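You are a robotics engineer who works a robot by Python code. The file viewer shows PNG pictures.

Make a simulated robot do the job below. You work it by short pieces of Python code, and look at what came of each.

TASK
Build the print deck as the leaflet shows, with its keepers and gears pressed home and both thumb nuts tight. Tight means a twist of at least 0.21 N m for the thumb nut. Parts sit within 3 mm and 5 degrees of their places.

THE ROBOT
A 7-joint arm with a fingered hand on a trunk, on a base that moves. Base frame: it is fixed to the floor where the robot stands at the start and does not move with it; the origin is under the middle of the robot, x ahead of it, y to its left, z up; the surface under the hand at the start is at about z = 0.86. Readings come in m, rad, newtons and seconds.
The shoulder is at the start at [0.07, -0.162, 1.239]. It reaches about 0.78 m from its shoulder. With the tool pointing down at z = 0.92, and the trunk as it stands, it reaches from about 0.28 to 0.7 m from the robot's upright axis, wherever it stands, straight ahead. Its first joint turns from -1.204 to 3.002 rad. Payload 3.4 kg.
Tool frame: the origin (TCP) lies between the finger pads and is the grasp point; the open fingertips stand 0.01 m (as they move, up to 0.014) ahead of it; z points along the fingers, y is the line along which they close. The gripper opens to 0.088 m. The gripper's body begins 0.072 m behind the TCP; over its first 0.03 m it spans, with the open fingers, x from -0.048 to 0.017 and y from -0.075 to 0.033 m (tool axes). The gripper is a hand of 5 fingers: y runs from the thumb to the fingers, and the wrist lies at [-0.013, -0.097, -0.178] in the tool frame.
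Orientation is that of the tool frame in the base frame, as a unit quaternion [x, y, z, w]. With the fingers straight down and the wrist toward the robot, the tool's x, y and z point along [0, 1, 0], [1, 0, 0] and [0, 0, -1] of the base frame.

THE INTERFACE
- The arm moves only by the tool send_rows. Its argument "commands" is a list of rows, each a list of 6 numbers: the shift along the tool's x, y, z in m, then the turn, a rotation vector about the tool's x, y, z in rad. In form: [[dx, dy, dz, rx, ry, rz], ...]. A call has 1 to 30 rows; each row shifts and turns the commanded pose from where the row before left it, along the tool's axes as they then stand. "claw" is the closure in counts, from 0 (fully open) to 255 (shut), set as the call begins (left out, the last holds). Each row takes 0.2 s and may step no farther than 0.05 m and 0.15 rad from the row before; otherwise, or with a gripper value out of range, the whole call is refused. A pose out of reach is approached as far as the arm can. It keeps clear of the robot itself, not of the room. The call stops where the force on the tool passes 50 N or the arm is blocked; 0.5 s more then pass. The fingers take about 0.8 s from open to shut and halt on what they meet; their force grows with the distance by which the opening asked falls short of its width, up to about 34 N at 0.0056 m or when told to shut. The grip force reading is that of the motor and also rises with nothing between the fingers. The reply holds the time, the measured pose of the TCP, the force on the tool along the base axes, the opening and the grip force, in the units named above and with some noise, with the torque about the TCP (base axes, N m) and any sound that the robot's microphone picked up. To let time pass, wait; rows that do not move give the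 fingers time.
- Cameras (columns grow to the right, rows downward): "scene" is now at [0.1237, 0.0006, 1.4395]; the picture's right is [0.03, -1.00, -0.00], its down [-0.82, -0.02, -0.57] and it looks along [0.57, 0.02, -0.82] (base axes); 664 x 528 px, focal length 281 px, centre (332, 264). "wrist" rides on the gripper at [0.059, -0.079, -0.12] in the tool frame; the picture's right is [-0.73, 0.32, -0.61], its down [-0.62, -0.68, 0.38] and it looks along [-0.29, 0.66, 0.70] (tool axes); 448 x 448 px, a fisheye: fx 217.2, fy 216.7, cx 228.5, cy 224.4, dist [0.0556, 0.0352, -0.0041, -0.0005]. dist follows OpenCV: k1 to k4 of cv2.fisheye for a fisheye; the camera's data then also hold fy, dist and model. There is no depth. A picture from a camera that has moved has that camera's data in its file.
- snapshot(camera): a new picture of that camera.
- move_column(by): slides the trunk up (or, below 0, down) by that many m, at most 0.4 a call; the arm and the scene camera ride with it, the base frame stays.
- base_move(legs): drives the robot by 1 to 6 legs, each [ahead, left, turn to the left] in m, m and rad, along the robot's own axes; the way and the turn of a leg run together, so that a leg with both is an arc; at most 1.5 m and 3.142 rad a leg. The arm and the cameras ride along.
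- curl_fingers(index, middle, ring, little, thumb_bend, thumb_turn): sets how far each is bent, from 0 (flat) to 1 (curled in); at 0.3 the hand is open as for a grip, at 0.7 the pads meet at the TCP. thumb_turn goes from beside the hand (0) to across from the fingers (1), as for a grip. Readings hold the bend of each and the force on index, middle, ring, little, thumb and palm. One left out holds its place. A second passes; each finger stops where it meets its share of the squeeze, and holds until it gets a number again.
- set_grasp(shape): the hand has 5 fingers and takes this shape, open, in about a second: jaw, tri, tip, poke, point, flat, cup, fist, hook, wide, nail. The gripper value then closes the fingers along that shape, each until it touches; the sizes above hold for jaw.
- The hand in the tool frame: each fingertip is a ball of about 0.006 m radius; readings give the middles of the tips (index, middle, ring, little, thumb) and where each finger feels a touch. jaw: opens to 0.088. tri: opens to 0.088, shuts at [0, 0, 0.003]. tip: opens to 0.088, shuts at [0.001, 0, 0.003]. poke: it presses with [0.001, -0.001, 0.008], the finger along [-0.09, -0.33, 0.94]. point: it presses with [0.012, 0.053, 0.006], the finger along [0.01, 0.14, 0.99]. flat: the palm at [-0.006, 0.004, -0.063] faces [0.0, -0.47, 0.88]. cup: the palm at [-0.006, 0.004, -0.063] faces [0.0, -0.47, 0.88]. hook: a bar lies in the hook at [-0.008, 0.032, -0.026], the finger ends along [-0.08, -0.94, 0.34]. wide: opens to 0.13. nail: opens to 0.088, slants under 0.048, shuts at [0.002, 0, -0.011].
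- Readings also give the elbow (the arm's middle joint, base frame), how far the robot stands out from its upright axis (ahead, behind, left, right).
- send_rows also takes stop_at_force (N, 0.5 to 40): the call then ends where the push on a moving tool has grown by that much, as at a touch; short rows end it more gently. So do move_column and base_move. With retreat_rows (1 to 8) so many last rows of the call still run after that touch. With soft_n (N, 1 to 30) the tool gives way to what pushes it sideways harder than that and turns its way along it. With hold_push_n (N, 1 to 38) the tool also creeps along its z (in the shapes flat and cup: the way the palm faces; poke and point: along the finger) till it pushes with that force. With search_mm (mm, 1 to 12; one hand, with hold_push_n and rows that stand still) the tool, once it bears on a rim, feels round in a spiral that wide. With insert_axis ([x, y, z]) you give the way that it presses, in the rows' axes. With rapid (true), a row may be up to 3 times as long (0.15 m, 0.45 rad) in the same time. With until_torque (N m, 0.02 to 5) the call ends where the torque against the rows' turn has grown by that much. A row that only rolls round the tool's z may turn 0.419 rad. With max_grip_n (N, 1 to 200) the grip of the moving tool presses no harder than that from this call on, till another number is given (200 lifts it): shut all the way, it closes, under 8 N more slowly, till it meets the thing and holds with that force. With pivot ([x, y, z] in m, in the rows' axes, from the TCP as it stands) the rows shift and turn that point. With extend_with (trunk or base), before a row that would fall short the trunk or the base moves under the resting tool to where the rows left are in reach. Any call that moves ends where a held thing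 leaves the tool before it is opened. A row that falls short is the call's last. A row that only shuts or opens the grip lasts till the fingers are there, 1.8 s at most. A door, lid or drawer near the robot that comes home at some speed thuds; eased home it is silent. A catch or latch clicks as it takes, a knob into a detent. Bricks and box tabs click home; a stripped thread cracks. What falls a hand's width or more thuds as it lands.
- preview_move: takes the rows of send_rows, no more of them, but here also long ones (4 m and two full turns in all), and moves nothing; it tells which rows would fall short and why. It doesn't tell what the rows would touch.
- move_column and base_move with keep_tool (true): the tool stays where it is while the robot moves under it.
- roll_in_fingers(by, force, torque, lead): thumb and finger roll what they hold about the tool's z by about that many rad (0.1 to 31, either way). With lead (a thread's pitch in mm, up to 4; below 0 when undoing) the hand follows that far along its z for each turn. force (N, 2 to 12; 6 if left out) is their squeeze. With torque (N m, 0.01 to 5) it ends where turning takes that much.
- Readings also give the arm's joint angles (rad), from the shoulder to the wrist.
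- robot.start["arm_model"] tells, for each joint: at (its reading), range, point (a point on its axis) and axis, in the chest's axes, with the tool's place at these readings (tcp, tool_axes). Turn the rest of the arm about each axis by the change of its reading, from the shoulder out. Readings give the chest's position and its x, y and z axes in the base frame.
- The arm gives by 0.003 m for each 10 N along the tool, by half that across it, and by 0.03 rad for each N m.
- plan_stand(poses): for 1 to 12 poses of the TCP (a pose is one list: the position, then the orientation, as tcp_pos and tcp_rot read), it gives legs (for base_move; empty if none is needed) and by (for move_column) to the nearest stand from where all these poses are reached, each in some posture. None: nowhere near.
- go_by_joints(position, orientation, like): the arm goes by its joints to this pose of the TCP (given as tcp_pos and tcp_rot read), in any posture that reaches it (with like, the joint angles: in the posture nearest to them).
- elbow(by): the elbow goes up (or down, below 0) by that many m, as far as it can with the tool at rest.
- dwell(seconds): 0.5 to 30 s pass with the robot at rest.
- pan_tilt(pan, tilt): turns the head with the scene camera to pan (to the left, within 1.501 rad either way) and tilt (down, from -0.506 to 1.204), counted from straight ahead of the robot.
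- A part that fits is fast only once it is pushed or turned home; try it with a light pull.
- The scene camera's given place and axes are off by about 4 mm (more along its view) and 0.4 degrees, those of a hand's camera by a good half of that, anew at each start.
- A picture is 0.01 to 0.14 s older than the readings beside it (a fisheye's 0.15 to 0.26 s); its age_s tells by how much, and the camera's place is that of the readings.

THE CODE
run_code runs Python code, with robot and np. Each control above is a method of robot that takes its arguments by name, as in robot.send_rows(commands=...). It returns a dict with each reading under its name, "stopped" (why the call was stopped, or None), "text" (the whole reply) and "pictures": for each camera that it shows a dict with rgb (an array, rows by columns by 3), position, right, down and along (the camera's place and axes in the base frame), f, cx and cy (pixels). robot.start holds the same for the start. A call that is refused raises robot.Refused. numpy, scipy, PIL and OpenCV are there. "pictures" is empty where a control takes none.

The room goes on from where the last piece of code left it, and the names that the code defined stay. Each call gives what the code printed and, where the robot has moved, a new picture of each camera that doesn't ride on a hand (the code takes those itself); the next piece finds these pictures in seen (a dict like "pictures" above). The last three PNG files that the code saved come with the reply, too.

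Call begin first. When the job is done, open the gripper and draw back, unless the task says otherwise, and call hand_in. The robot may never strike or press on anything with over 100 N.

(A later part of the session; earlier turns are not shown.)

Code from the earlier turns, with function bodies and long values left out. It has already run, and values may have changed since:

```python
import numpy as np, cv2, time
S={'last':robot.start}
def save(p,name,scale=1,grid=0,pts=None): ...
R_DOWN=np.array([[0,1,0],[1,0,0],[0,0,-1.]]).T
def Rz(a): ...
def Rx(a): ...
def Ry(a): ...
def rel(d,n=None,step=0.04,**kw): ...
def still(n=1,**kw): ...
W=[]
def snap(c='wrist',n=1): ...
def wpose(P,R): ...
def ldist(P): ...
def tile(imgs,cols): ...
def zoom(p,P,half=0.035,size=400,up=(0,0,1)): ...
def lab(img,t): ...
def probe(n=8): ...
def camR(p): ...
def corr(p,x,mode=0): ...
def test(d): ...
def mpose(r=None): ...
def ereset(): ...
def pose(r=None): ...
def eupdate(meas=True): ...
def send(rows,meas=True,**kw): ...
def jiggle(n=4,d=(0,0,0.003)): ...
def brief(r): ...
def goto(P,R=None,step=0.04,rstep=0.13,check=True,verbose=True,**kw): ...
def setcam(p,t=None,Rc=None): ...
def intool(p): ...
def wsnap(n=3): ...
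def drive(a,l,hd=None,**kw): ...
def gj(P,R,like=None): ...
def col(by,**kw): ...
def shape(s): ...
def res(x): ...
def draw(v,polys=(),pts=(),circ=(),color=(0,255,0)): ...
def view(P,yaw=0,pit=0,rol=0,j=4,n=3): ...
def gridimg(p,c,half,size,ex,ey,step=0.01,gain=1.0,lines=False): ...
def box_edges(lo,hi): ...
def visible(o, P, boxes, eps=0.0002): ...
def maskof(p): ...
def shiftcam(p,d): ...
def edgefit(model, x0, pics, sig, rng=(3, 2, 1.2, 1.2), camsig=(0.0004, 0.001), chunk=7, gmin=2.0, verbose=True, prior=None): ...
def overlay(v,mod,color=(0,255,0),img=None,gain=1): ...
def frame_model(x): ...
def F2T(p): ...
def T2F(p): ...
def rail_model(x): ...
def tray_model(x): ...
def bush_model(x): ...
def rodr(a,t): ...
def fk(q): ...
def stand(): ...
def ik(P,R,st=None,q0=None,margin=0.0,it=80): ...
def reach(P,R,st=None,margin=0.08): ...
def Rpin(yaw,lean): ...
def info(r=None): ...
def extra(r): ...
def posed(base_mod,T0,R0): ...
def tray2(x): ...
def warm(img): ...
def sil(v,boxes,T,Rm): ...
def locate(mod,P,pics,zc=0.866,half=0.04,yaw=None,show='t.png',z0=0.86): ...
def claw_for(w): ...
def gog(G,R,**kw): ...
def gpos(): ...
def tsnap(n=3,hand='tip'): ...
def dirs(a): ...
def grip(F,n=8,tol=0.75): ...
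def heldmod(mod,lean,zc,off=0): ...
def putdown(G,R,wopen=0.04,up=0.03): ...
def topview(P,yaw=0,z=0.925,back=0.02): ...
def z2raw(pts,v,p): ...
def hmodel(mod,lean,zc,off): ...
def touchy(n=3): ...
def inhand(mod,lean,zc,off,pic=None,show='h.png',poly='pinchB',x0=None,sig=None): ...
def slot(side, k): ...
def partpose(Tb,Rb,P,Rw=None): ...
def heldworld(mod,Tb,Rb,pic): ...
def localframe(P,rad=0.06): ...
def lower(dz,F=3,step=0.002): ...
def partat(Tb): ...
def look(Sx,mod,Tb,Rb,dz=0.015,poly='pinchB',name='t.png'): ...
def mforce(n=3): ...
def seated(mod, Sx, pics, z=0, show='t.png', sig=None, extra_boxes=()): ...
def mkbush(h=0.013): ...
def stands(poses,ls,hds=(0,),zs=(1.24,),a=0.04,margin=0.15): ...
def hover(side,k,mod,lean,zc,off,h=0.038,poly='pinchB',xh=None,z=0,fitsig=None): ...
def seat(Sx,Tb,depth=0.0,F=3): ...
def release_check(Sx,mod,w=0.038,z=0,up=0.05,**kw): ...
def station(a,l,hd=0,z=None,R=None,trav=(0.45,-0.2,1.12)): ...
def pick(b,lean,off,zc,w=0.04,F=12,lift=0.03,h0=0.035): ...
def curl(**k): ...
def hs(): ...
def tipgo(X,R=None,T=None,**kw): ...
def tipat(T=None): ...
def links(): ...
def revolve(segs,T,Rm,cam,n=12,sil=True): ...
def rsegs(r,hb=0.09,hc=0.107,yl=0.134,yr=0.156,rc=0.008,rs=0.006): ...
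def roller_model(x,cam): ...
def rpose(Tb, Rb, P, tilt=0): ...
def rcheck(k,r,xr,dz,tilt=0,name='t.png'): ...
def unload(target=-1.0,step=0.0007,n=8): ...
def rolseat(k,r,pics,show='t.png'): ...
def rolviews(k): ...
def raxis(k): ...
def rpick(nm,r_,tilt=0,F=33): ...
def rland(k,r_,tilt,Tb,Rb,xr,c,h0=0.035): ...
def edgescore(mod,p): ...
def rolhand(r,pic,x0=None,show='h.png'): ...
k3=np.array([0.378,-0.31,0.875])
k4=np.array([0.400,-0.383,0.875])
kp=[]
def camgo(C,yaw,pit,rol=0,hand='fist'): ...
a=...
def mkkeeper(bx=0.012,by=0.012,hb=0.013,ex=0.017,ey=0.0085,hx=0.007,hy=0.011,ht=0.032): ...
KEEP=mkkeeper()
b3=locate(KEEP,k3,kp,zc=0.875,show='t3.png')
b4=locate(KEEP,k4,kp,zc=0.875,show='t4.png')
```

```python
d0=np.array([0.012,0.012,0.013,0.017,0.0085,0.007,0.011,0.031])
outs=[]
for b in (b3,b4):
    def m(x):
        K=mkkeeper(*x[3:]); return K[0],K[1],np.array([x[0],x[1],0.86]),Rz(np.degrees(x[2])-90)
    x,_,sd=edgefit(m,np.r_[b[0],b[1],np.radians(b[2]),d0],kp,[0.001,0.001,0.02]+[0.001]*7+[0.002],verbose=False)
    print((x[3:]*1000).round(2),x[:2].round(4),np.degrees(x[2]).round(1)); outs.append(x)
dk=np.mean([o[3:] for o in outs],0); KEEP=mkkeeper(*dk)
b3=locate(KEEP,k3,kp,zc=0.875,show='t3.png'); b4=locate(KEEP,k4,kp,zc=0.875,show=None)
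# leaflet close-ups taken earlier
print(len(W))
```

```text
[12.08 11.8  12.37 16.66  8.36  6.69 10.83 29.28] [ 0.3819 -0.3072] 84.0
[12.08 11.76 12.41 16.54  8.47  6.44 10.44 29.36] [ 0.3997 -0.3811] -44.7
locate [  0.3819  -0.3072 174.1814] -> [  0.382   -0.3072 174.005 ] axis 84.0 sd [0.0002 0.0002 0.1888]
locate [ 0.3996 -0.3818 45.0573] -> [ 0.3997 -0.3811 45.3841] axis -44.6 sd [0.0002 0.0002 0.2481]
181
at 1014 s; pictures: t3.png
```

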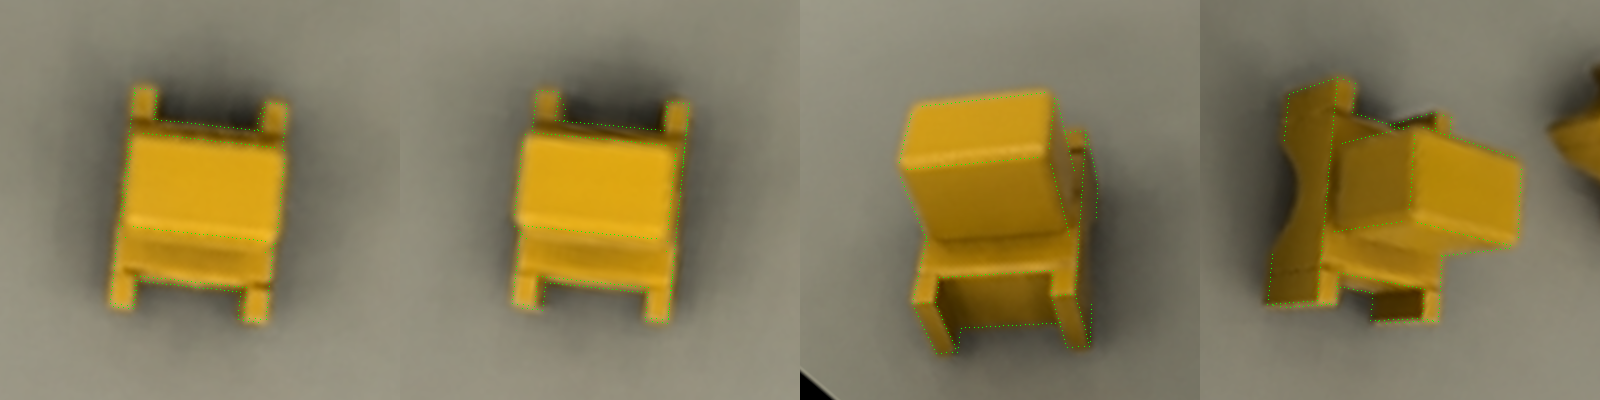

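```python
KEEP=mkkeeper(0.0121,0.0118,0.0125,0.0167,0.0084,0.0066,0.0107,0.0294)
for b in (b3,b4):
  for yaw in (b[2],b[2]+180,b[2]-180):
    if -120<yaw<150:
      for lean in (-20,):
        print(round(yaw),lean,end=' '); stands([(np.array([b[0],b[1],0.885]),Rpin(yaw,lean)),(np.array([b[0],b[1],0.98]),Rpin(yaw,lean))],[-0.2,-0.1,0,0.05,0.1,0.15,0.205],zs=(1.24,))
rel([0,0,0.08]); goto([0.42,-0.28,1.02],Rpin(40,0),verbose=False); links()
r=shape('tip')
```

```text
84 -20 z 1.24 hd 0 -0.20:28 -0.10:2 0.00:0 0.05:0 0.10:0 0.15:0 0.20:0
-96 -20 z 1.24 hd 0 -0.20:36 -0.10:79 0.00:111 0.05:74 0.10:36 0.15:99 0.20:0
-45 -20 z 1.24 hd 0 -0.20:67 -0.10:79 0.00:25 0.05:8 0.10:0 0.15:0 0.20:0
135 -20 z 1.24 hd 0 -0.20:0 -0.10:0 0.00:37 0.05:56 0.10:73 0.15:88 0.20:78
elbow [ 0.105 -0.268  1.233] wrist [ 0.353 -0.35   1.198] q [1.859, 1.688, -1.984, 1.456, 2.124, -1.077, -1.093] chest z 1.246
at 1019 s; pictures: scene
```

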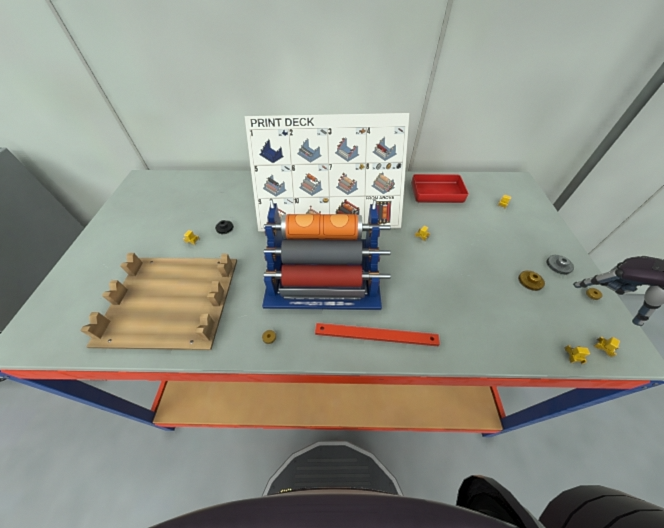

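```python
KL=-22
gog([b3[0],b3[1],0.95],Rpin(b3[2],KL),verbose=False)
zc=pick(b3,KL,0.0,0.022,w=0.04,F=14,h0=0.03); print(zc)
Tb,Rb,xh=inhand(KEEP,KL,zc,0.0)
save(W[-1]['rgb'],'raw.png',2)
```

```text
est [ 0.3811 -0.3059  0.885 ] meas-est [-0.5 -0.2  1. ] F [ 0.7  0.6 -0.5] T [-0.02 -0.01 -0.01] w 0.0181 ff 14.1 stop None
   tips [[0.0003, 0.014, 0.0031], [-0.0071, -0.0028, -0.046], [0.0, -0.0155, 0.0022]]
   ff [12.4, 0.0, 0.0, 0.0, 12.3, 0.0] touch [[-0.0005, 0.0107, 0.0027], None, None, None, [0.0003, -0.011, 0.0014]] mean force: [0.18, -0.3, -0.09]

est [ 0.3811 -0.3058  0.915 ] meas-est [0.2 0.5 0.5] F [ 0.  -0.2  0.2] T [-0.04 -0.   -0.01] w 0.0181 ff 13.8 stop None
   tips [[0.0003, 0.014, 0.0031], [-0.0071, -0.002, -0.0499], [0.0, -0.0155, 0.0022]]
   ff [12.4, 0.0, 0.0, 0.0, 12.5, 0.0] touch [[0.0004, 0.0106, 0.0031], None, None, None, [-0.0003, -0.0118, 0.0021]] mean force: [-0.11, 0.07, -0.46]
0.0221717410830109
inhand d(mm) [1.26 0.04 0.68] rot(deg) [-0.4  1.4 -0.3] touch y -0.08 sd [ 0.3  0.2  0.3 12.5 15.6 10.5]
at 1032 s; pictures: scene, h.png, raw.png
```

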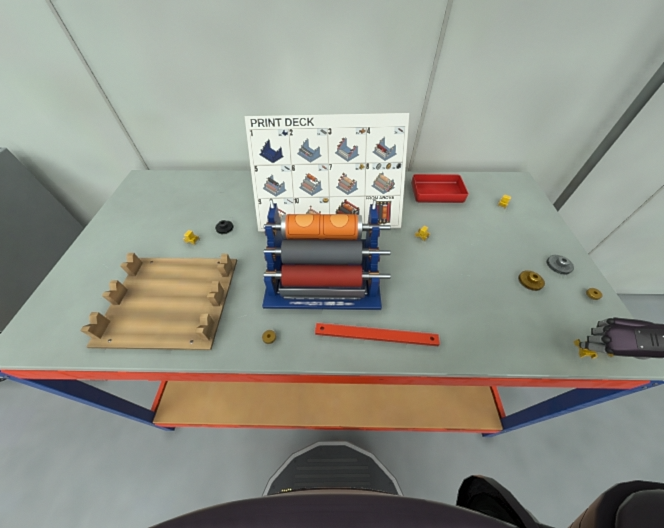

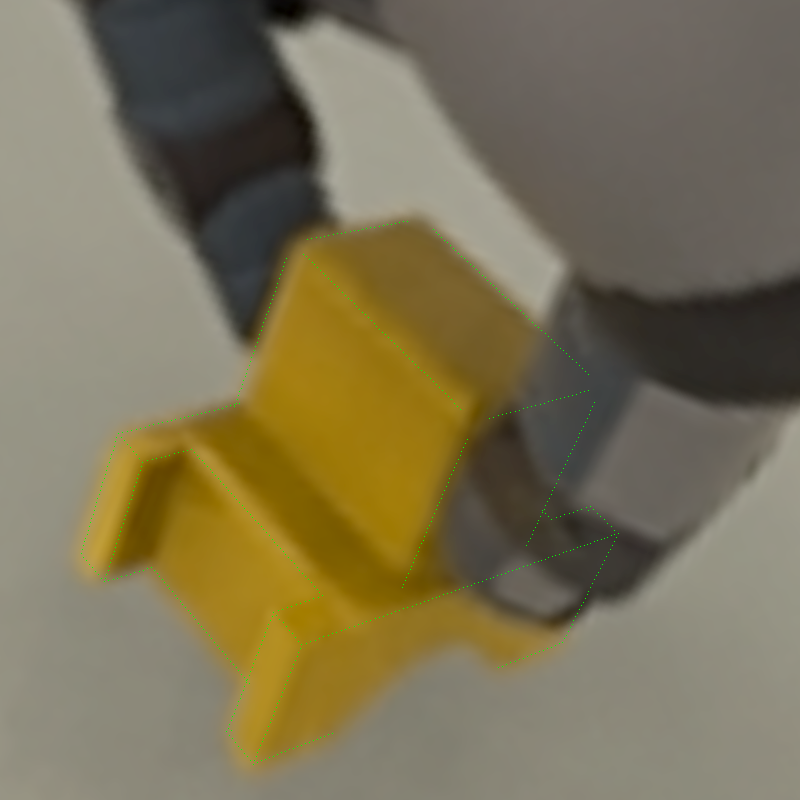

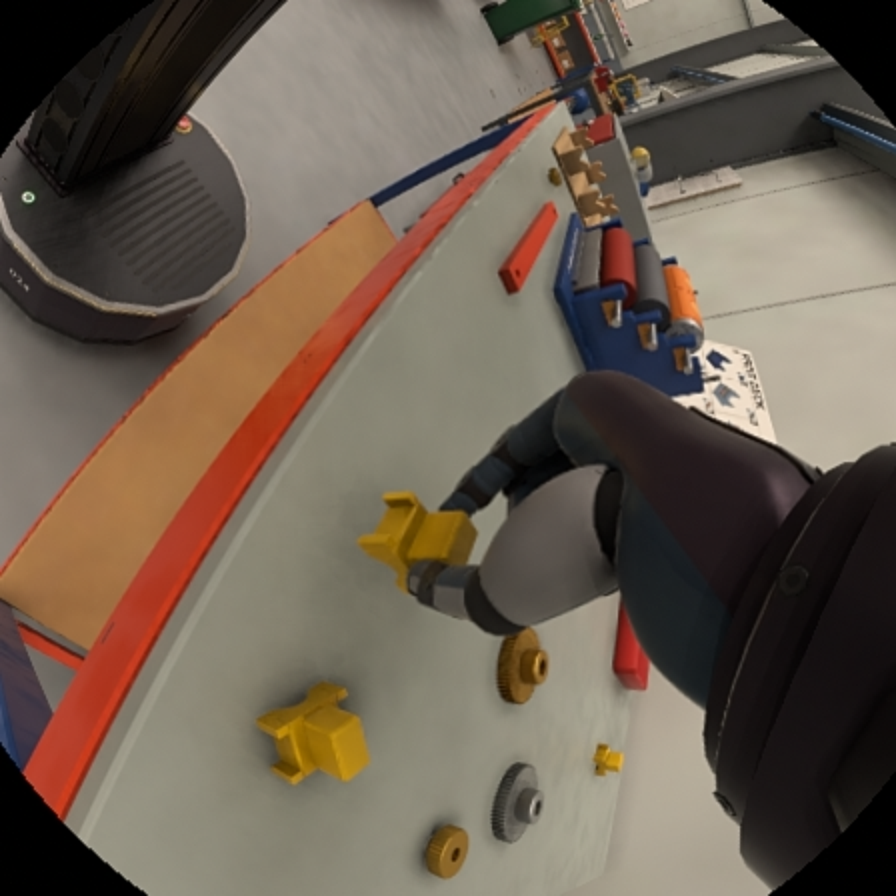

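```python
p,R=pose(); goto([p[0],p[1],1.03],verbose=False)
goto([0.50,0.03,1.03],Rpin(89,KL),verbose=False)
Sx,Tb,Rb,xh=hover(-1,1,KEEP,KL,zc,0.0,xh=xh); links()
```

```text
inhand d(mm) [1.92 0.22 1.36] rot(deg) [-1.1  1.9  0.9] touch y 0.02 sd [ 0.3  0.2  0.3 11.6 15.7 10.8]
frame shift [-0.16  0.48  0.22] [0.39 0.29 0.45]
correction [-0.86  0.3  -0.89]
elbow [ 0.31  -0.186  1.181] wrist [0.477 0.013 1.14 ] q [1.253, 0.932, -1.513, 1.888, 1.407, -0.693, -0.752] chest z 1.243
at 1043 s; pictures: scene, t.png
```

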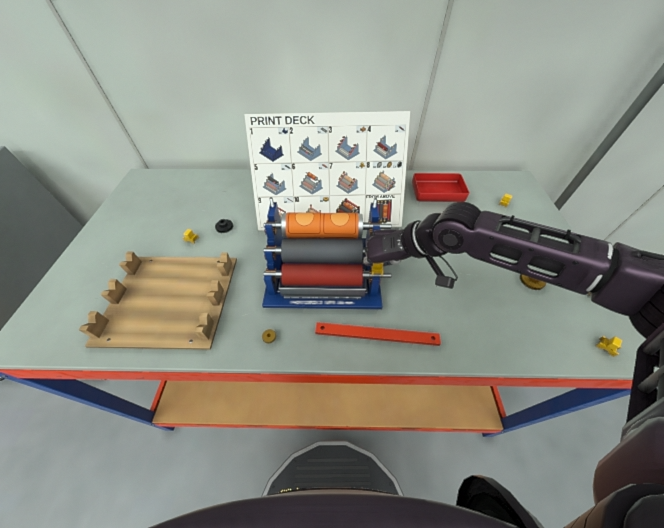

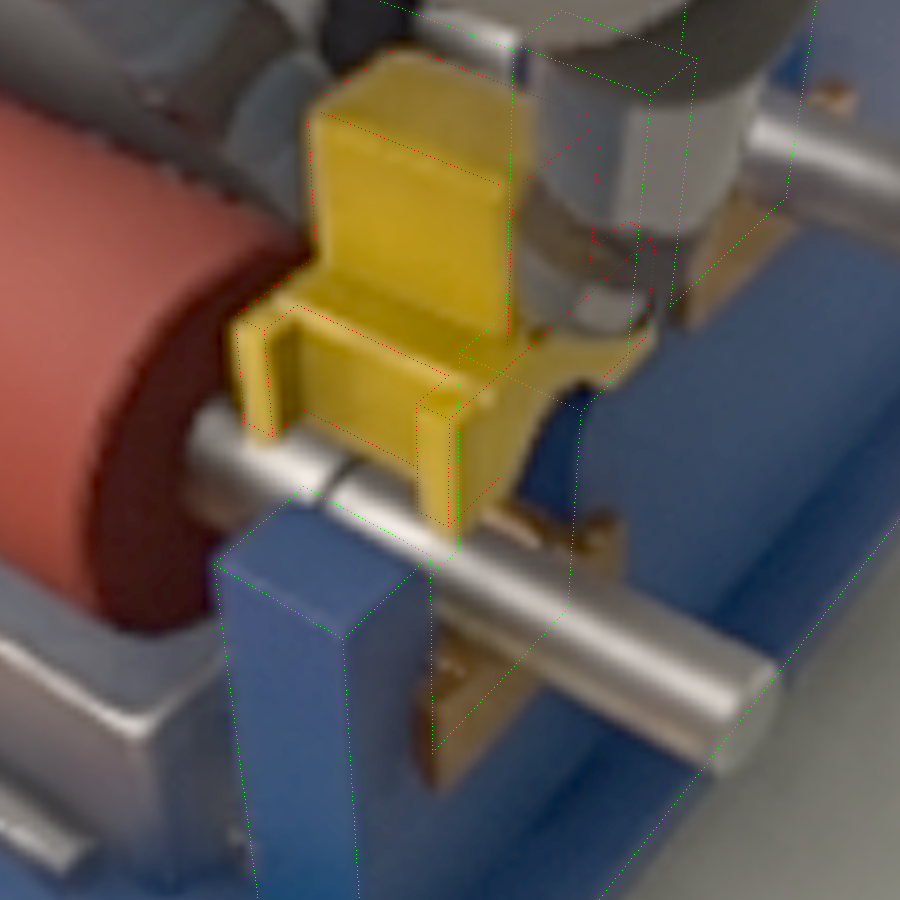

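```python
e=seat(Sx,Tb,depth=0.015,F=3); print(mforce().round(1))
a=look(Sx,KEEP,Tb,Rb,dz=0.025)
```

```text
est [0.5401 0.1082 0.9517] meas-est [ 0.2 -1.   0. ] F [2.3 0.  1.6] T [ 0.03  0.   -0.01] w 0.0173 ff 13.8 stop stopped in row 13: the force on the tool changed by as much as was asked; the commanded pose now lies on the row's line, as far along as the tool got
   tips [[0.0003, 0.014, 0.0031], [-0.0071, -0.002, -0.0499], [-0.0005, -0.0147, 0.0018]]
   ff [13.1, 0.0, 0.1, 0.0, 12.8, 0.0] touch [[0.0006, 0.0104, 0.003], None, None, None, [0.0001, -0.0113, 0.0015]] heard: snap | stopped in row 13: the force on the tool chang
part - seat [ 0.2 -0.  18.3]
[1.7 0.4 1.6]
at 1047 s; pictures: scene, t.png
```

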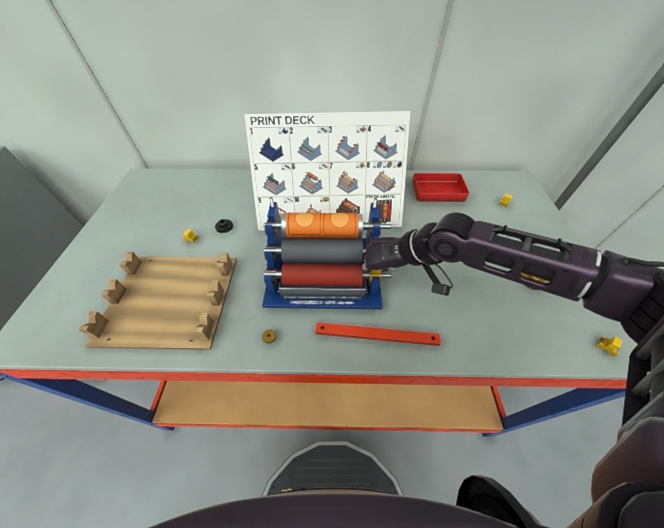

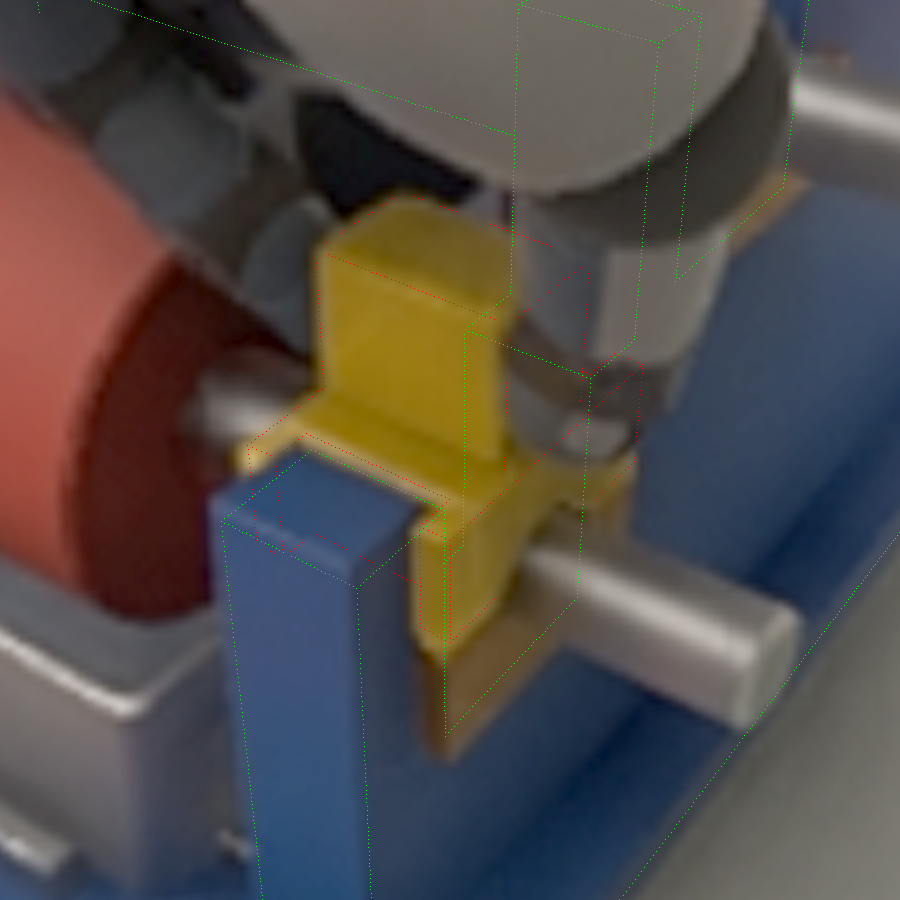

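```python
rel([0.0008,0,0],meas=False)
def presslog(Sx,Tb,Fmax=12,step=0.0008,n=10):
    for i in range(n):
        r=rel([0,0,-step],meas=False); h=r.get('heard'); f=mforce(); r=S['last']
        t=r.get('touch'); pm=mpose(r)[0] if True else None
        print('cmd z',round((partat(Tb)-Sx)[2]*1000,1),'F',f.round(1),'touch z',None if not t or not t[0] else (t[0][2],t[4][2] if t[4] else None),h,r.get('heard'))
        if f[2]>Fmax: break
presslog(Sx,Tb,10)
a=look(Sx,KEEP,Tb,Rb,dz=0.025); print(S['last']['text'])
```

```text
cmd z 17.5 F [ 1.9 -0.3  3.5] touch z (0.0034, 0.0017) None None
cmd z 16.7 F [ 1.5 -0.4  3.7] touch z (0.0023, 0.0015) None None
cmd z 15.9 F [ 1.7 -0.6  5.1] touch z (0.004, 0.0016) None None
cmd z 15.1 F [ 1.4 -1.   6.9] touch z (0.0027, 0.0017) None None
cmd z 14.3 F [ 1.4 -0.9  6.8] touch z (0.0026, 0.0024) None None
cmd z 13.5 F [ 1.4 -1.   8.7] touch z (0.0026, 0.0011) None None
cmd z 12.7 F [ 1.6 -1.1  8.7] touch z (0.0027, 0.0014) None None
cmd z 11.9 F [ 0.2 -1.5 10.4] touch z (0.0025, 0.0019) None None
clock: 1055.6
tcp_pos: [0.5486, 0.0576, 0.9507]
tcp_rot: [0.057, 0.976, -0.009, 0.211]
contact_force: [0.5, -1.0, 10.9]
mean force: [0.09, -1.49, 10.42]
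torque: [-0.04, -0.01, -0.02]
gripper_width: 0.0174
finger_force: 14.6
shape: tip
bend: [0.62, 1.0, 1.0, 1.0, 0.63, 1.0]
finger forces: [13.0, 0.0, 0.1, 0.1, 14.4, 0.1]
fingertips: [[0.0003, 0.014, 0.0031], [-0.0071, -0.002, -0.0499], [-0.0209, -0.0027, -0.0551], [-0.0307, -0.0043, -0.0589], [-0.0001, -0.0142, 0.0021]]
touch: [[0.0001, 0.0105, 0.0025], -, -, -, [-0.0006, -0.0106, 0.0019]]
joint angles: [1.204, 0.916, -1.522, 1.855, 1.375, -0.646, -0.771]
elbow: [0.2915, -0.209, 1.1664]
joints allow a turn about the tool's z of: [2.269, -3.665]
trunk travel left (down, up): [-0.73, 0.21]
robot x, y, heading: [0.0576, 0.2006, -0.081]
stands out: [0.53, 0.261, 0.261, 0.457]
chest position: [0.0555, 0.1975, 1.2435]
chest axes: [[0.9967, -0.0815, 0.0005], [0.0815, 0.9967, 0.0018], [-0.0006, -0.0018, 1.0]]
head pan, tilt: [0.0, 0.899]
at 1056 s; pictures: scene, t.png
```

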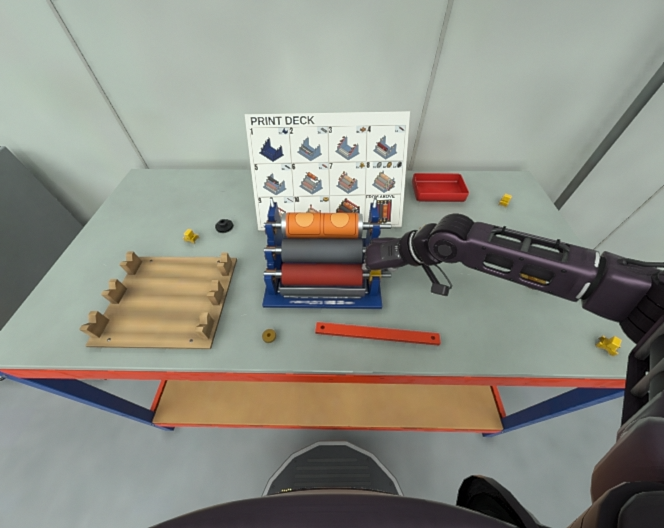

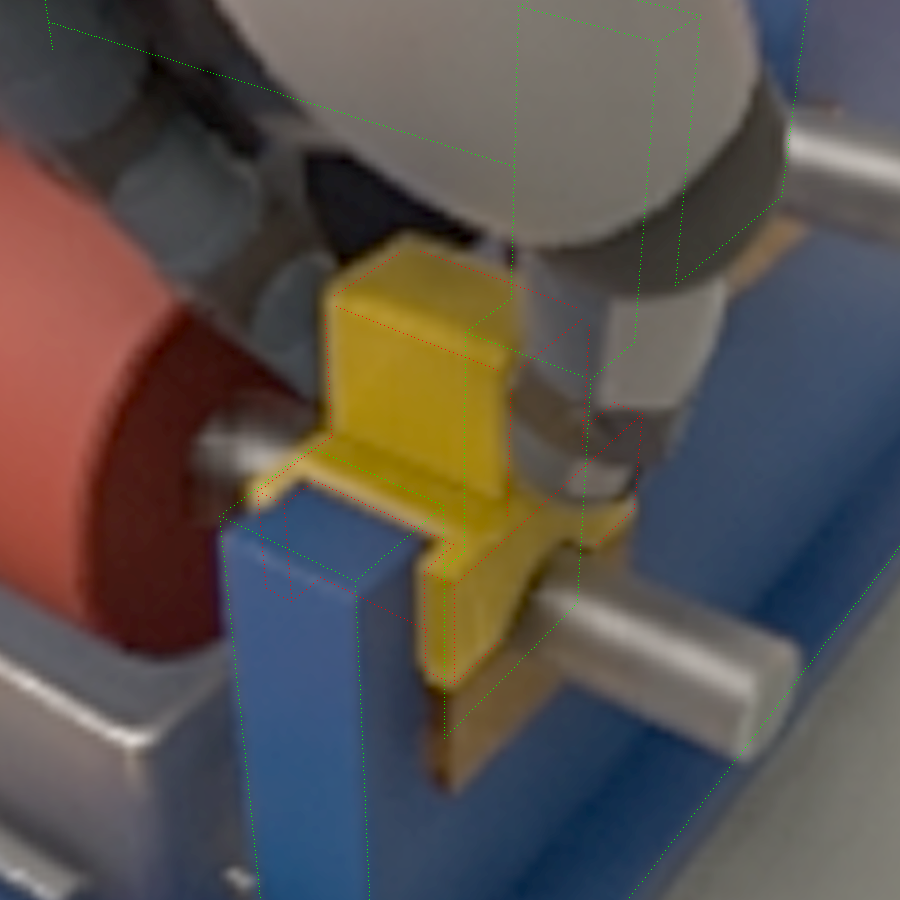

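```python
rel([0,0,0.005],n=3,meas=False); print(mforce().round(1))
x=release_check(Sx,KEEP,w=0.04,z=0.017)
```

```text
[ 1.7 -0.4  4. ]
est [0.5409 0.1082 0.9503] meas-est [ 0.5 -3.7  0.2] F [ 0.1 -5.   0.9] T [-0.01 -0.02 -0.01] w 0.0383 ff 0.2 stop None
   tips [[0.0002, 0.0239, 0.0027], [-0.0072, -0.0036, -0.0398], [0.0, -0.0274, 0.003]]
   ff [4.2, 0.1, 0.0, 0.0, 0.0, 0.0] touch [[0.0026, 0.0316, 0.0], None, None, None, None] mean force: [0.1, -2.13, 0.85]
 frame shift [-0.3  0.3 -0.1]
 frame shift [-0.5  0.1 -0.1]
seated d(mm) [ 0.2 -0.4 -1.1] rot [0.1 0.6 0. ]
at 1064 s; pictures: scene, t.png
```

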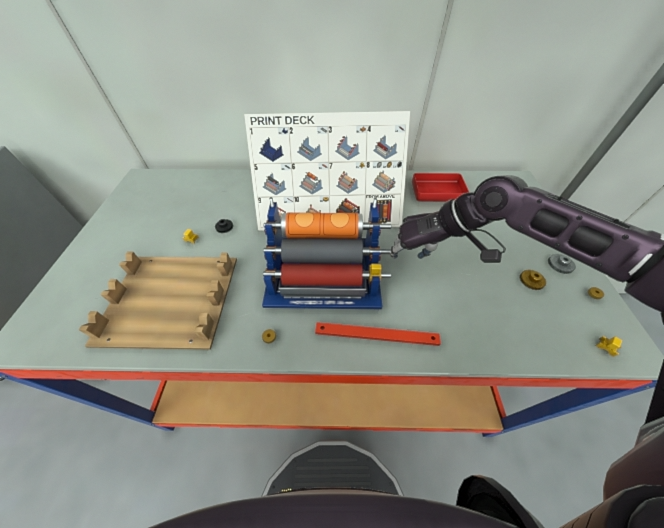

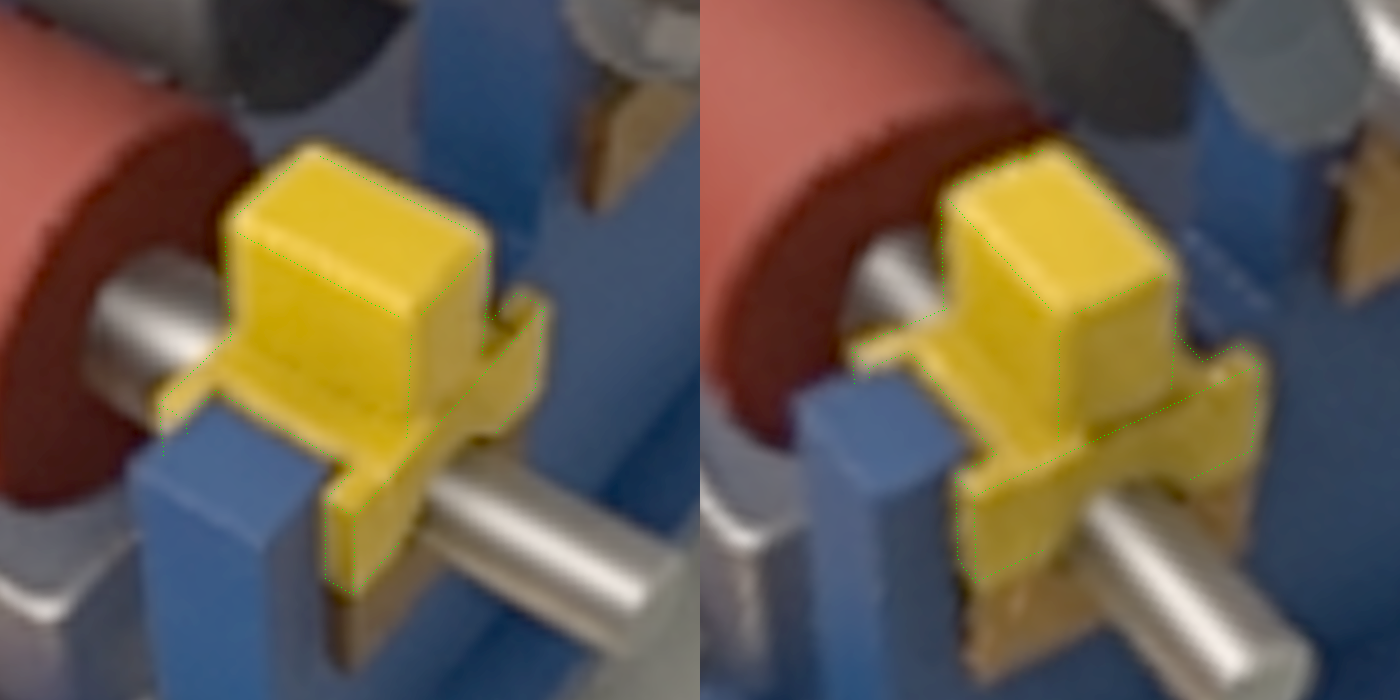

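```python
r=rel([0,-0.02,0.03]); r=shape('poke'); r=still(5); print(r['fingertips'],r['bend'])
a=tsnap(); save(a['rgb'],'raw.png',2)
s=snap('scene'); save(zoom(s,pose()[0]+[0,0,0.03],0.1,800),'t.png')
```

```text
[[0.0018, 0.0013, 0.003], [-0.0069, -0.002, -0.0393], [-0.0214, -0.0064, -0.046], [-0.0302, -0.0064, -0.052], [0.0058, -0.0038, -0.0349]] [0.71, 0.93, 0.95, 0.96, 1.0, 1.0]
at 1068 s; pictures: scene, raw.png, t.png
```

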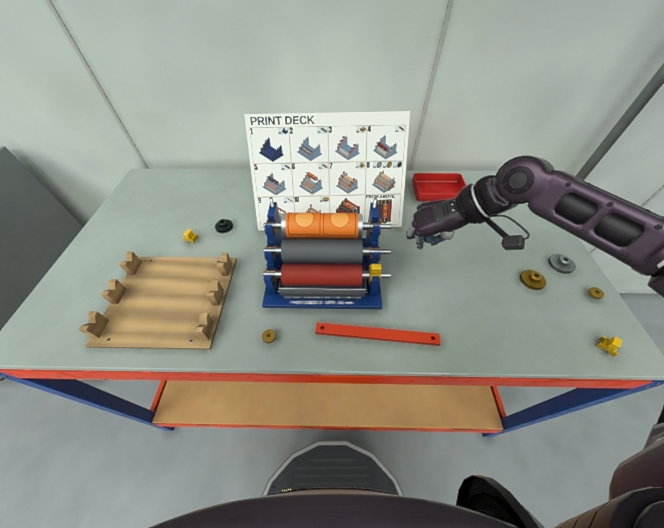

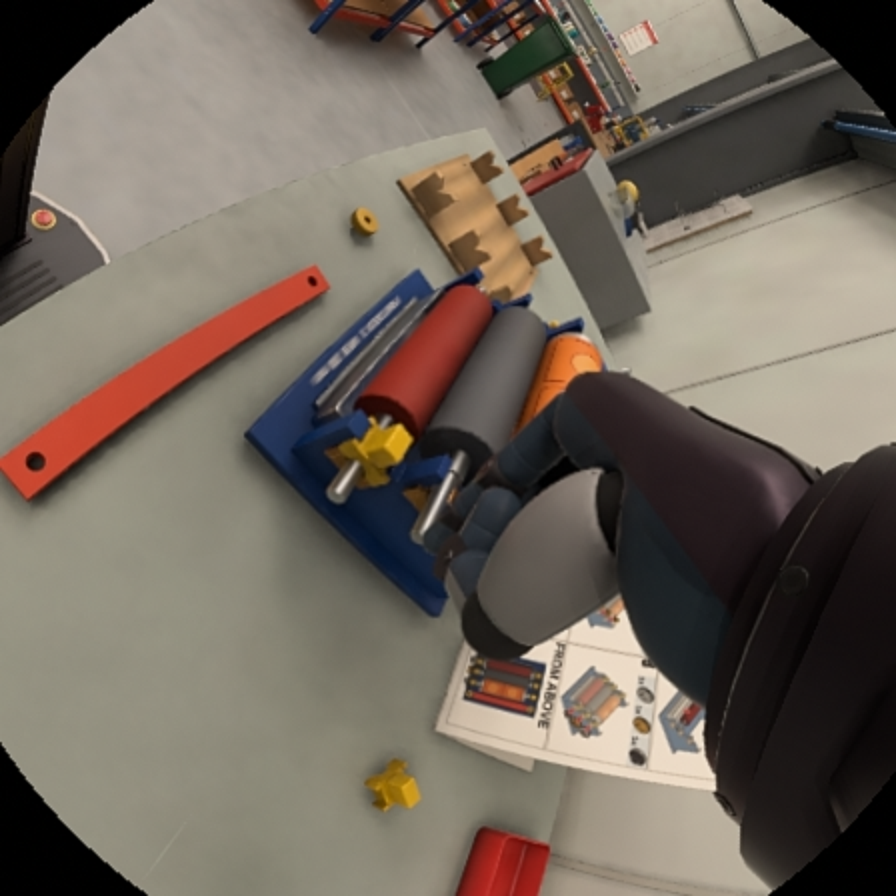

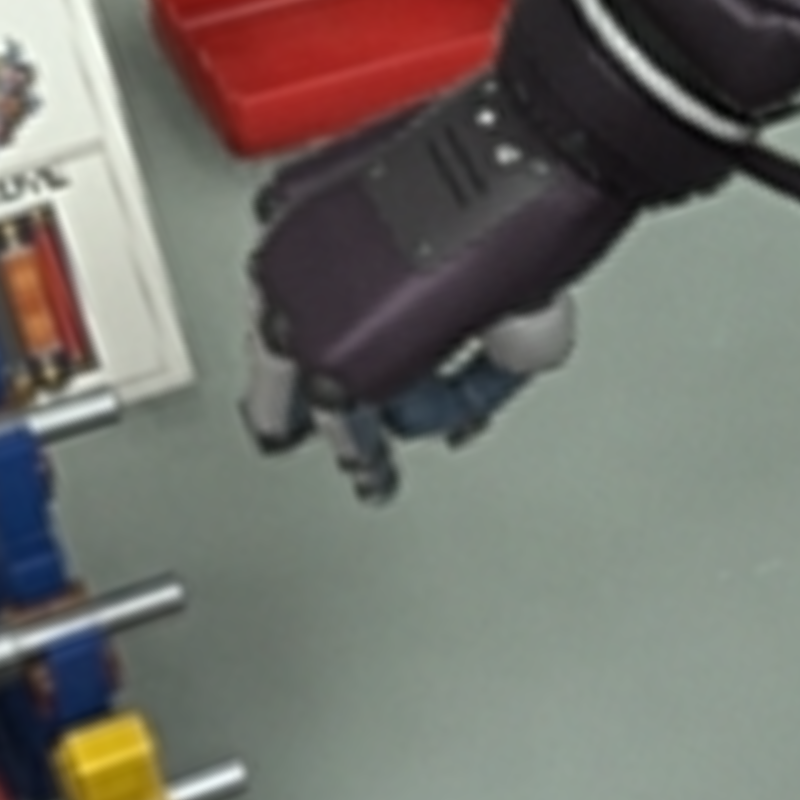

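```python
PT=np.array([0.0018,0.0013,0.003])
def Rpoke(yaw=89,lean=-8,pit=-15): return Rz(yaw)@Rx(lean)@Ry(pit)@R_DOWN
def pokekeeper(Sx,Fmax=25,R=None,zt=0.046):
    R=Rpoke() if R is None else R
    top=Sx+[0,0,zt+0.007]
    p=tipat(PT)
    if p[2]<top[2]+0.03: rel([0,0,top[2]+0.035-p[2]])
    tipgo(top+[0,0,0.035],R,PT,verbose=False); tipgo(top+[0,0,0.007],R,PT,verbose=False); jiggle(2); tipgo(top+[0,0,0.007],R,PT,verbose=False)
    r=lower(0.012,2.5); print('touch',((tipat(PT)-Sx)*1000).round(1),r['touch'],r.get('heard'))
    for i in range(12):
        r=rel([0,0,-0.0015],meas=False); h=r.get('heard'); f=mforce(); r=S['last']; pm,Rm=mpose(r)
        print('  meas tip z',round(((pm+Rm@np.array(r['fingertips'][0]))-Sx)[2]*1000,1),'F',f.round(1),r['finger forces'],h,r.get('heard'))
        if f[2]>Fmax or np.hypot(f[0],f[1])>9: break
    r=rel([0,0,0.04],n=6,meas=False); print(r.get('heard'))
pokekeeper(Sx)
p,R=pose(); goto(p+[0.0,-0.0,0.0],Rpin(90,-15),verbose=False); jiggle(2); a=tsnap(4,'fist')
goto(p+[0.0,-0.06,0.0],Rpin(90,-15),verbose=False); jiggle(2); b=tsnap(4,'fist')
seated(KEEP,Sx,[a,b],z=0.016)
```

```text
Traceback (most recent call last):
  File "code124", line 16, in <module>
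    pokekeeper(Sx)
    ~~~~~~~~~~^^^^
  File "code124", line 10, in pokekeeper
    r=lower(0.012,2.5); print('touch',((tipat(PT)-Sx)*1000).round(1),r['touch'],r.get('heard'))
                                                                     ~^^^^^^^^^
KeyError: 'touch'
at 1073 s; pictures: scene
```

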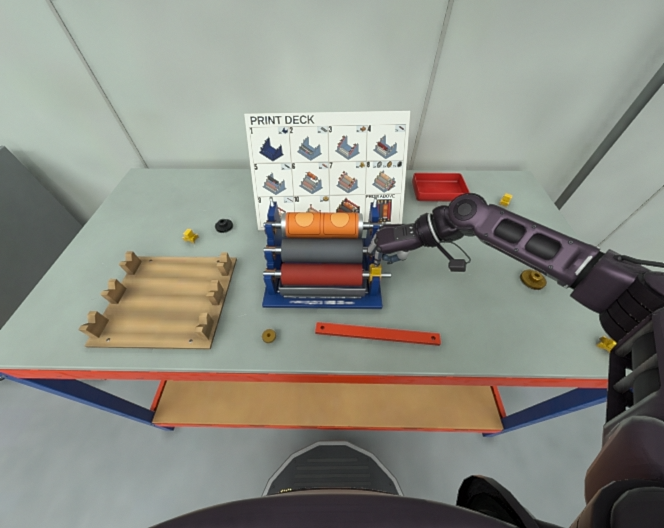

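```python
print(S['last']['text']); print(((tipat(PT)-Sx)*1000).round(1))
r=still(3); print(info(r),extra(r))
a=tsnap(3,'fist'); save(zoom(a,Sx+[0,0,0.04],0.045,800),'t.png')
```

```text
clock: 1073.1
tcp_pos: [0.5527, 0.0557, 0.9672]
tcp_rot: [0.048, 0.988, 0.126, 0.077]
contact_force: [-0.4, -0.3, -0.3]
torque: [0.0, -0.01, -0.02]
gripper_width: 0.0
finger_force: 0.1
shape: poke
bend: [0.71, 0.93, 0.95, 0.96, 1.0, 1.0]
finger forces: [0.1, 0.1, 0.1, 0.0, 0.0, 0.1]
fingertips: [[0.0018, 0.0013, 0.003], [-0.0069, -0.002, -0.0393], [-0.0214, -0.0064, -0.046], [-0.0302, -0.0064, -0.052], [0.0058, -0.0038, -0.0349]]
joint angles: [1.138, 0.869, -1.356, 1.553, 2.089, -0.867, -1.281]
elbow: [0.2987, -0.2005, 1.1589]
joints allow a turn about the tool's z of: [0.524, -2.094]
trunk travel left (down, up): [-0.729, 0.211]
robot x, y, heading: [0.0576, 0.2006, -0.081]
stands out: [0.548, 0.261, 0.261, 0.451]
chest position: [0.0564, 0.1971, 1.2429]
chest axes: [[0.9967, -0.0815, -0.0008], [0.0815, 0.9967, 0.0018], [0.0007, -0.0019, 1.0]]
head pan, tilt: [0.0, 0.899]
stopped in row 5: the force on the tool changed by as much as was asked; the commanded pose now lies on the row's line, as far along as the tool got
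[ 0.1 -0.1 54.5]
est [0.5446 0.1063 0.9672] meas-est [ 0.4  0.7 -0.3] F [ 1.  -0.4  1.2] T [-0.02  0.01  0.  ] w 0.0 ff 0.0 stop None
   tips [[0.0018, 0.0013, 0.003], [-0.0069, -0.002, -0.0393], [0.0058, -0.0038, -0.0349]]
   ff [0.8, 0.2, 0.0, 0.1, 0.0, 0.0] touch [[0.0042, 0.0031, 0.0086], None, None, None, None] mean force: [0.29, 0.17, 0.96]
at 1074 s; pictures: scene, t.png
```

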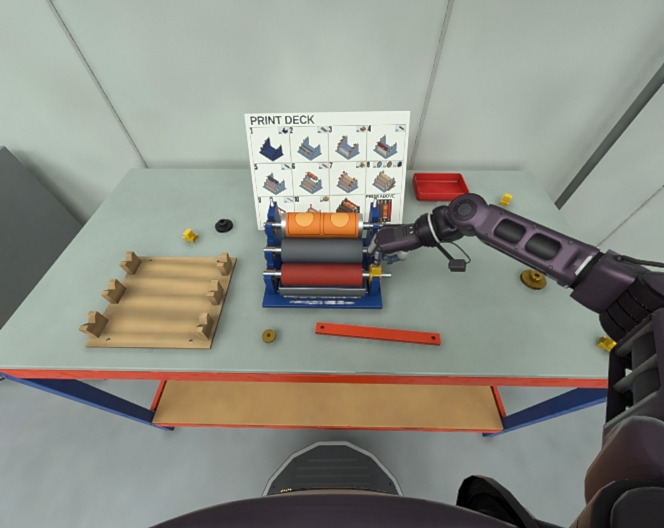

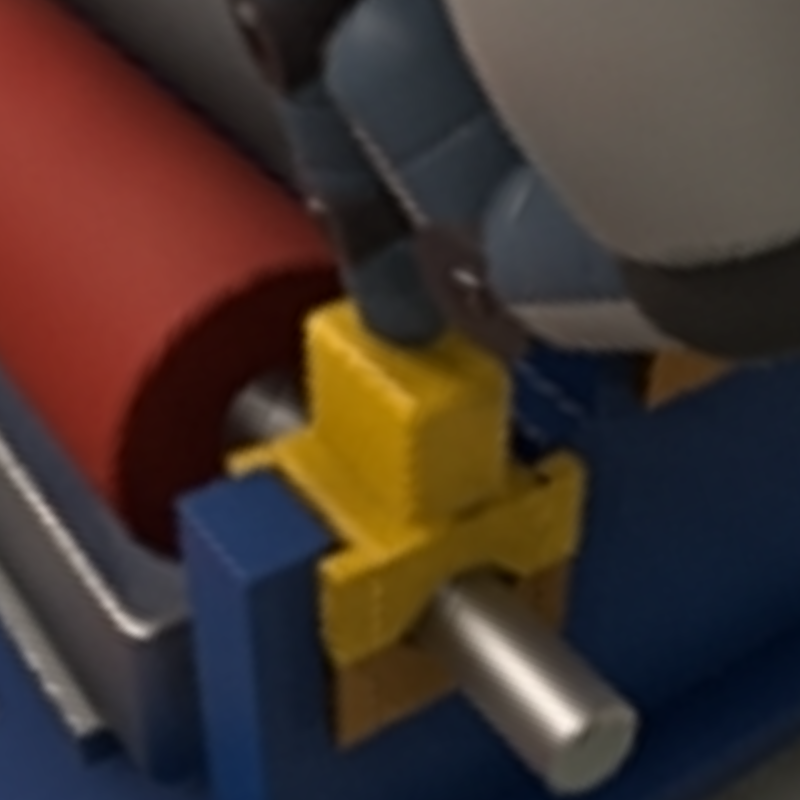

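```python
def pressdown(Sx,Fmax=25,step=0.0015,n=12):
    for i in range(n):
        r=rel([0,0,-step],meas=False); h=r.get('heard'); f=mforce(); r=S['last']; pm,Rm=mpose(r)
        print('  meas tip z',round(((pm+Rm@np.array(r['fingertips'][0]))-Sx)[2]*1000,1),'F',f.round(1),r['finger forces'],r['fingertips'][0],h,r.get('heard'))
        if f[2]>Fmax or np.hypot(f[0],f[1])>9: break
    r=rel([0,0,0.04],n=6,meas=False); print(r.get('heard'))
def pokekeeper(Sx,Fmax=25,R=None,zt=0.046,step=0.0015):
    R=Rpoke() if R is None else R
    top=Sx+[0,0,zt+0.007]
    p=tipat(PT)
    if p[2]<top[2]+0.03: rel([0,0,top[2]+0.035-p[2]])
    tipgo(top+[0,0,0.035],R,PT,verbose=False); tipgo(top+[0,0,0.007],R,PT,verbose=False); jiggle(2); tipgo(top+[0,0,0.007],R,PT,verbose=False)
    r=lower(0.012,2.5); print('touch',((tipat(PT)-Sx)*1000).round(1),r.get('touch'),r.get('heard'))
    pressdown(Sx,Fmax,step)
pressdown(Sx)
p,R=pose(); goto(p+[0.0,-0.0,0.0],Rpin(90,-15),verbose=False); jiggle(2); a=tsnap(4,'fist')
goto(p+[0.0,-0.06,0.0],Rpin(90,-15),verbose=False); jiggle(2); b=tsnap(4,'fist')
seated(KEEP,Sx,[a,b],z=0.016)
```

```text
meas tip z 54.1 F [ 0.1 -0.4  2.7] [3.0, 0.1, 0.0, 0.0, 0.1, 0.1] [0.0018, 0.0013, 0.003] None None
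  meas tip z 54.2 F [ 0.5 -0.   4.9] [5.2, 0.1, 0.0, 0.0, 0.0, 0.0] [0.0018, 0.0013, 0.003] None None
  meas tip z 54.1 F [ 0.9 -0.1  8.4] [8.6, 0.0, 0.0, 0.1, 0.1, 0.1] [0.0018, 0.0013, 0.003] None None
  meas tip z 54.0 F [ 1.1 -0.6 10.8] [10.5, 0.0, 0.0, 0.1, 0.0, 0.1] [0.0018, 0.0013, 0.003] None None
  meas tip z 54.2 F [ 1.4  0.1 12.6] [12.2, 0.0, 0.0, 0.0, 0.0, 0.1] [0.0018, 0.0013, 0.003] None None
  meas tip z 54.0 F [ 1.4  0.6 13.7] [14.0, 0.0, 0.0, 0.1, 0.0, 0.0] [0.0021, 0.0003, 0.0029] None None
  meas tip z 53.9 F [ 1.9 -0.1 17.7] [18.4, 0.1, 0.1, 0.0, 0.0, 0.0] [0.002, 0.0002, 0.0026] None None
  meas tip z 54.0 F [ 1.2 -0.8 21.5] [20.1, 0.0, 0.0, 0.1, 0.1, 0.0] [0.0016, 0.0011, 0.0028] None None
  meas tip z 54.1 F [ 2.2  0.5 23. ] [23.5, 0.1, 0.0, 0.0, 0.0, 0.0] [0.0024, 0.0002, 0.0021] None None
  meas tip z 53.9 F [ 0.8 -1.3 25.3] [25.4, 0.0, 0.1, 0.0, 0.0, 0.0] [0.0013, 0.0011, 0.0029] None None
None
 frame shift [0.2 0.5 0.2]
 frame shift [-1.   0.8  0.2]
seated d(mm) [-0.   0.  -0.5] rot [-0.2  1.4 -0.2]
at 1095 s; pictures: scene, t.png
```

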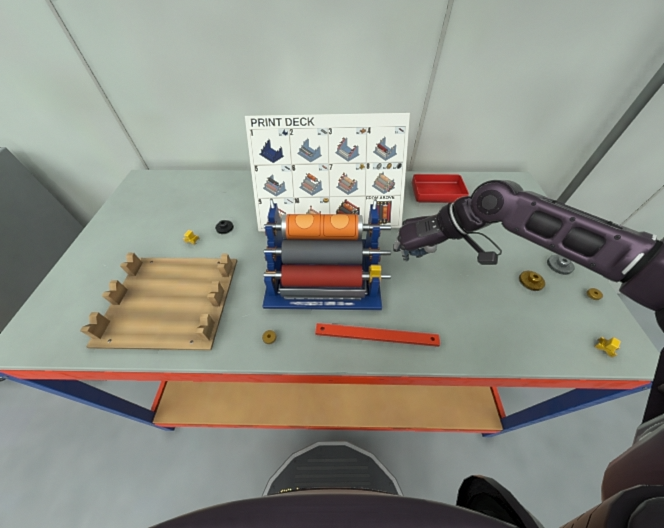

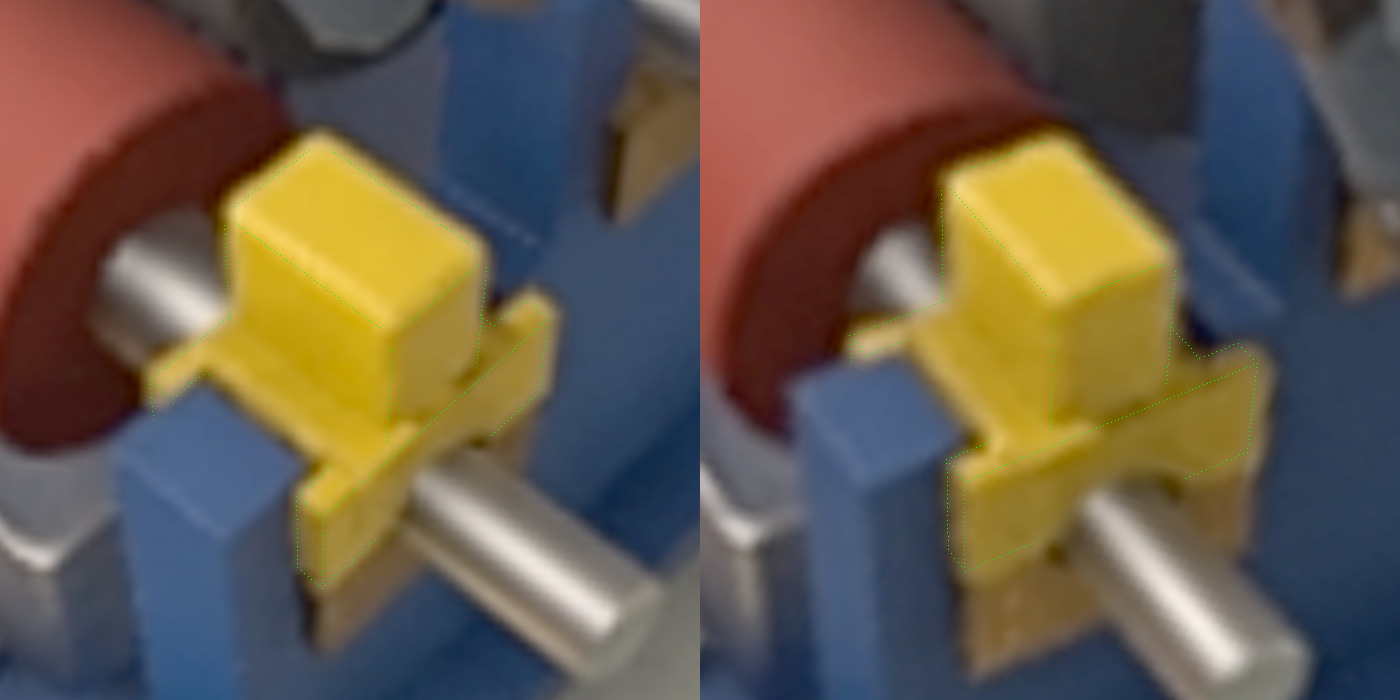

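```python
goto([0.45,-0.25,1.03],Rpin(30,-10),verbose=False); shape('tip'); still(2,claw=claw_for(0.04))
gog([b4[0],b4[1],0.96],Rpin(b4[2],KL),verbose=False); links()
zc=pick(b4,KL,0.0,0.022,w=0.04,F=14,h0=0.03); print(zc)
Tb,Rb,xh=inhand(KEEP,KL,zc,0.0)
```

```text
elbow [ 0.129 -0.268  1.239] wrist [ 0.37  -0.274  1.135] q [1.047, 1.609, -1.454, 1.686, 0.724, -1.117, 1.105] chest z 1.244
est [ 0.4014 -0.3816  0.8849] meas-est [-1.1 -0.1  1.3] F [ 0.4 -0.7  2.7] T [-0.01 -0.04  0.02] w 0.0188 ff 14.2 stop None
   tips [[0.0046, 0.0127, 0.0032], [-0.0071, -0.003, -0.0469], [-0.0011, -0.0149, 0.0018]]
   ff [13.1, 0.1, 0.1, 0.1, 12.8, 0.0] touch [[0.0045, 0.0103, 0.0028], None, None, None, [-0.0005, -0.0112, 0.0018]] mean force: [-0.07, -0.34, 0.58]

est [ 0.4014 -0.3817  0.9149] meas-est [ 0.1 -0.6  0.1] F [ 0.3  0.6 -0.9] T [0.01 0.02 0.  ] w 0.0167 ff 13.6 stop None
   tips [[0.0049, 0.0136, 0.0028], [-0.007, -0.0024, -0.0493], [0.0024, -0.0144, 0.0019]]
   ff [13.8, 0.0, 0.0, 0.0, 13.8, 0.1] touch [[0.0024, 0.011, 0.0037], None, None, None, [0.0018, -0.0107, 0.0024]] mean force: [-0.03, 0.07, -0.25]
0.022099983691936442
inhand d(mm) [-0.97  0.17  0.5 ] rot(deg) [ 0.6  5.9 -0.8] touch y -0.15 sd [ 0.3  0.2  0.3 11.2 14.1 12.6]
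at 1113 s; pictures: scene, h.png
```

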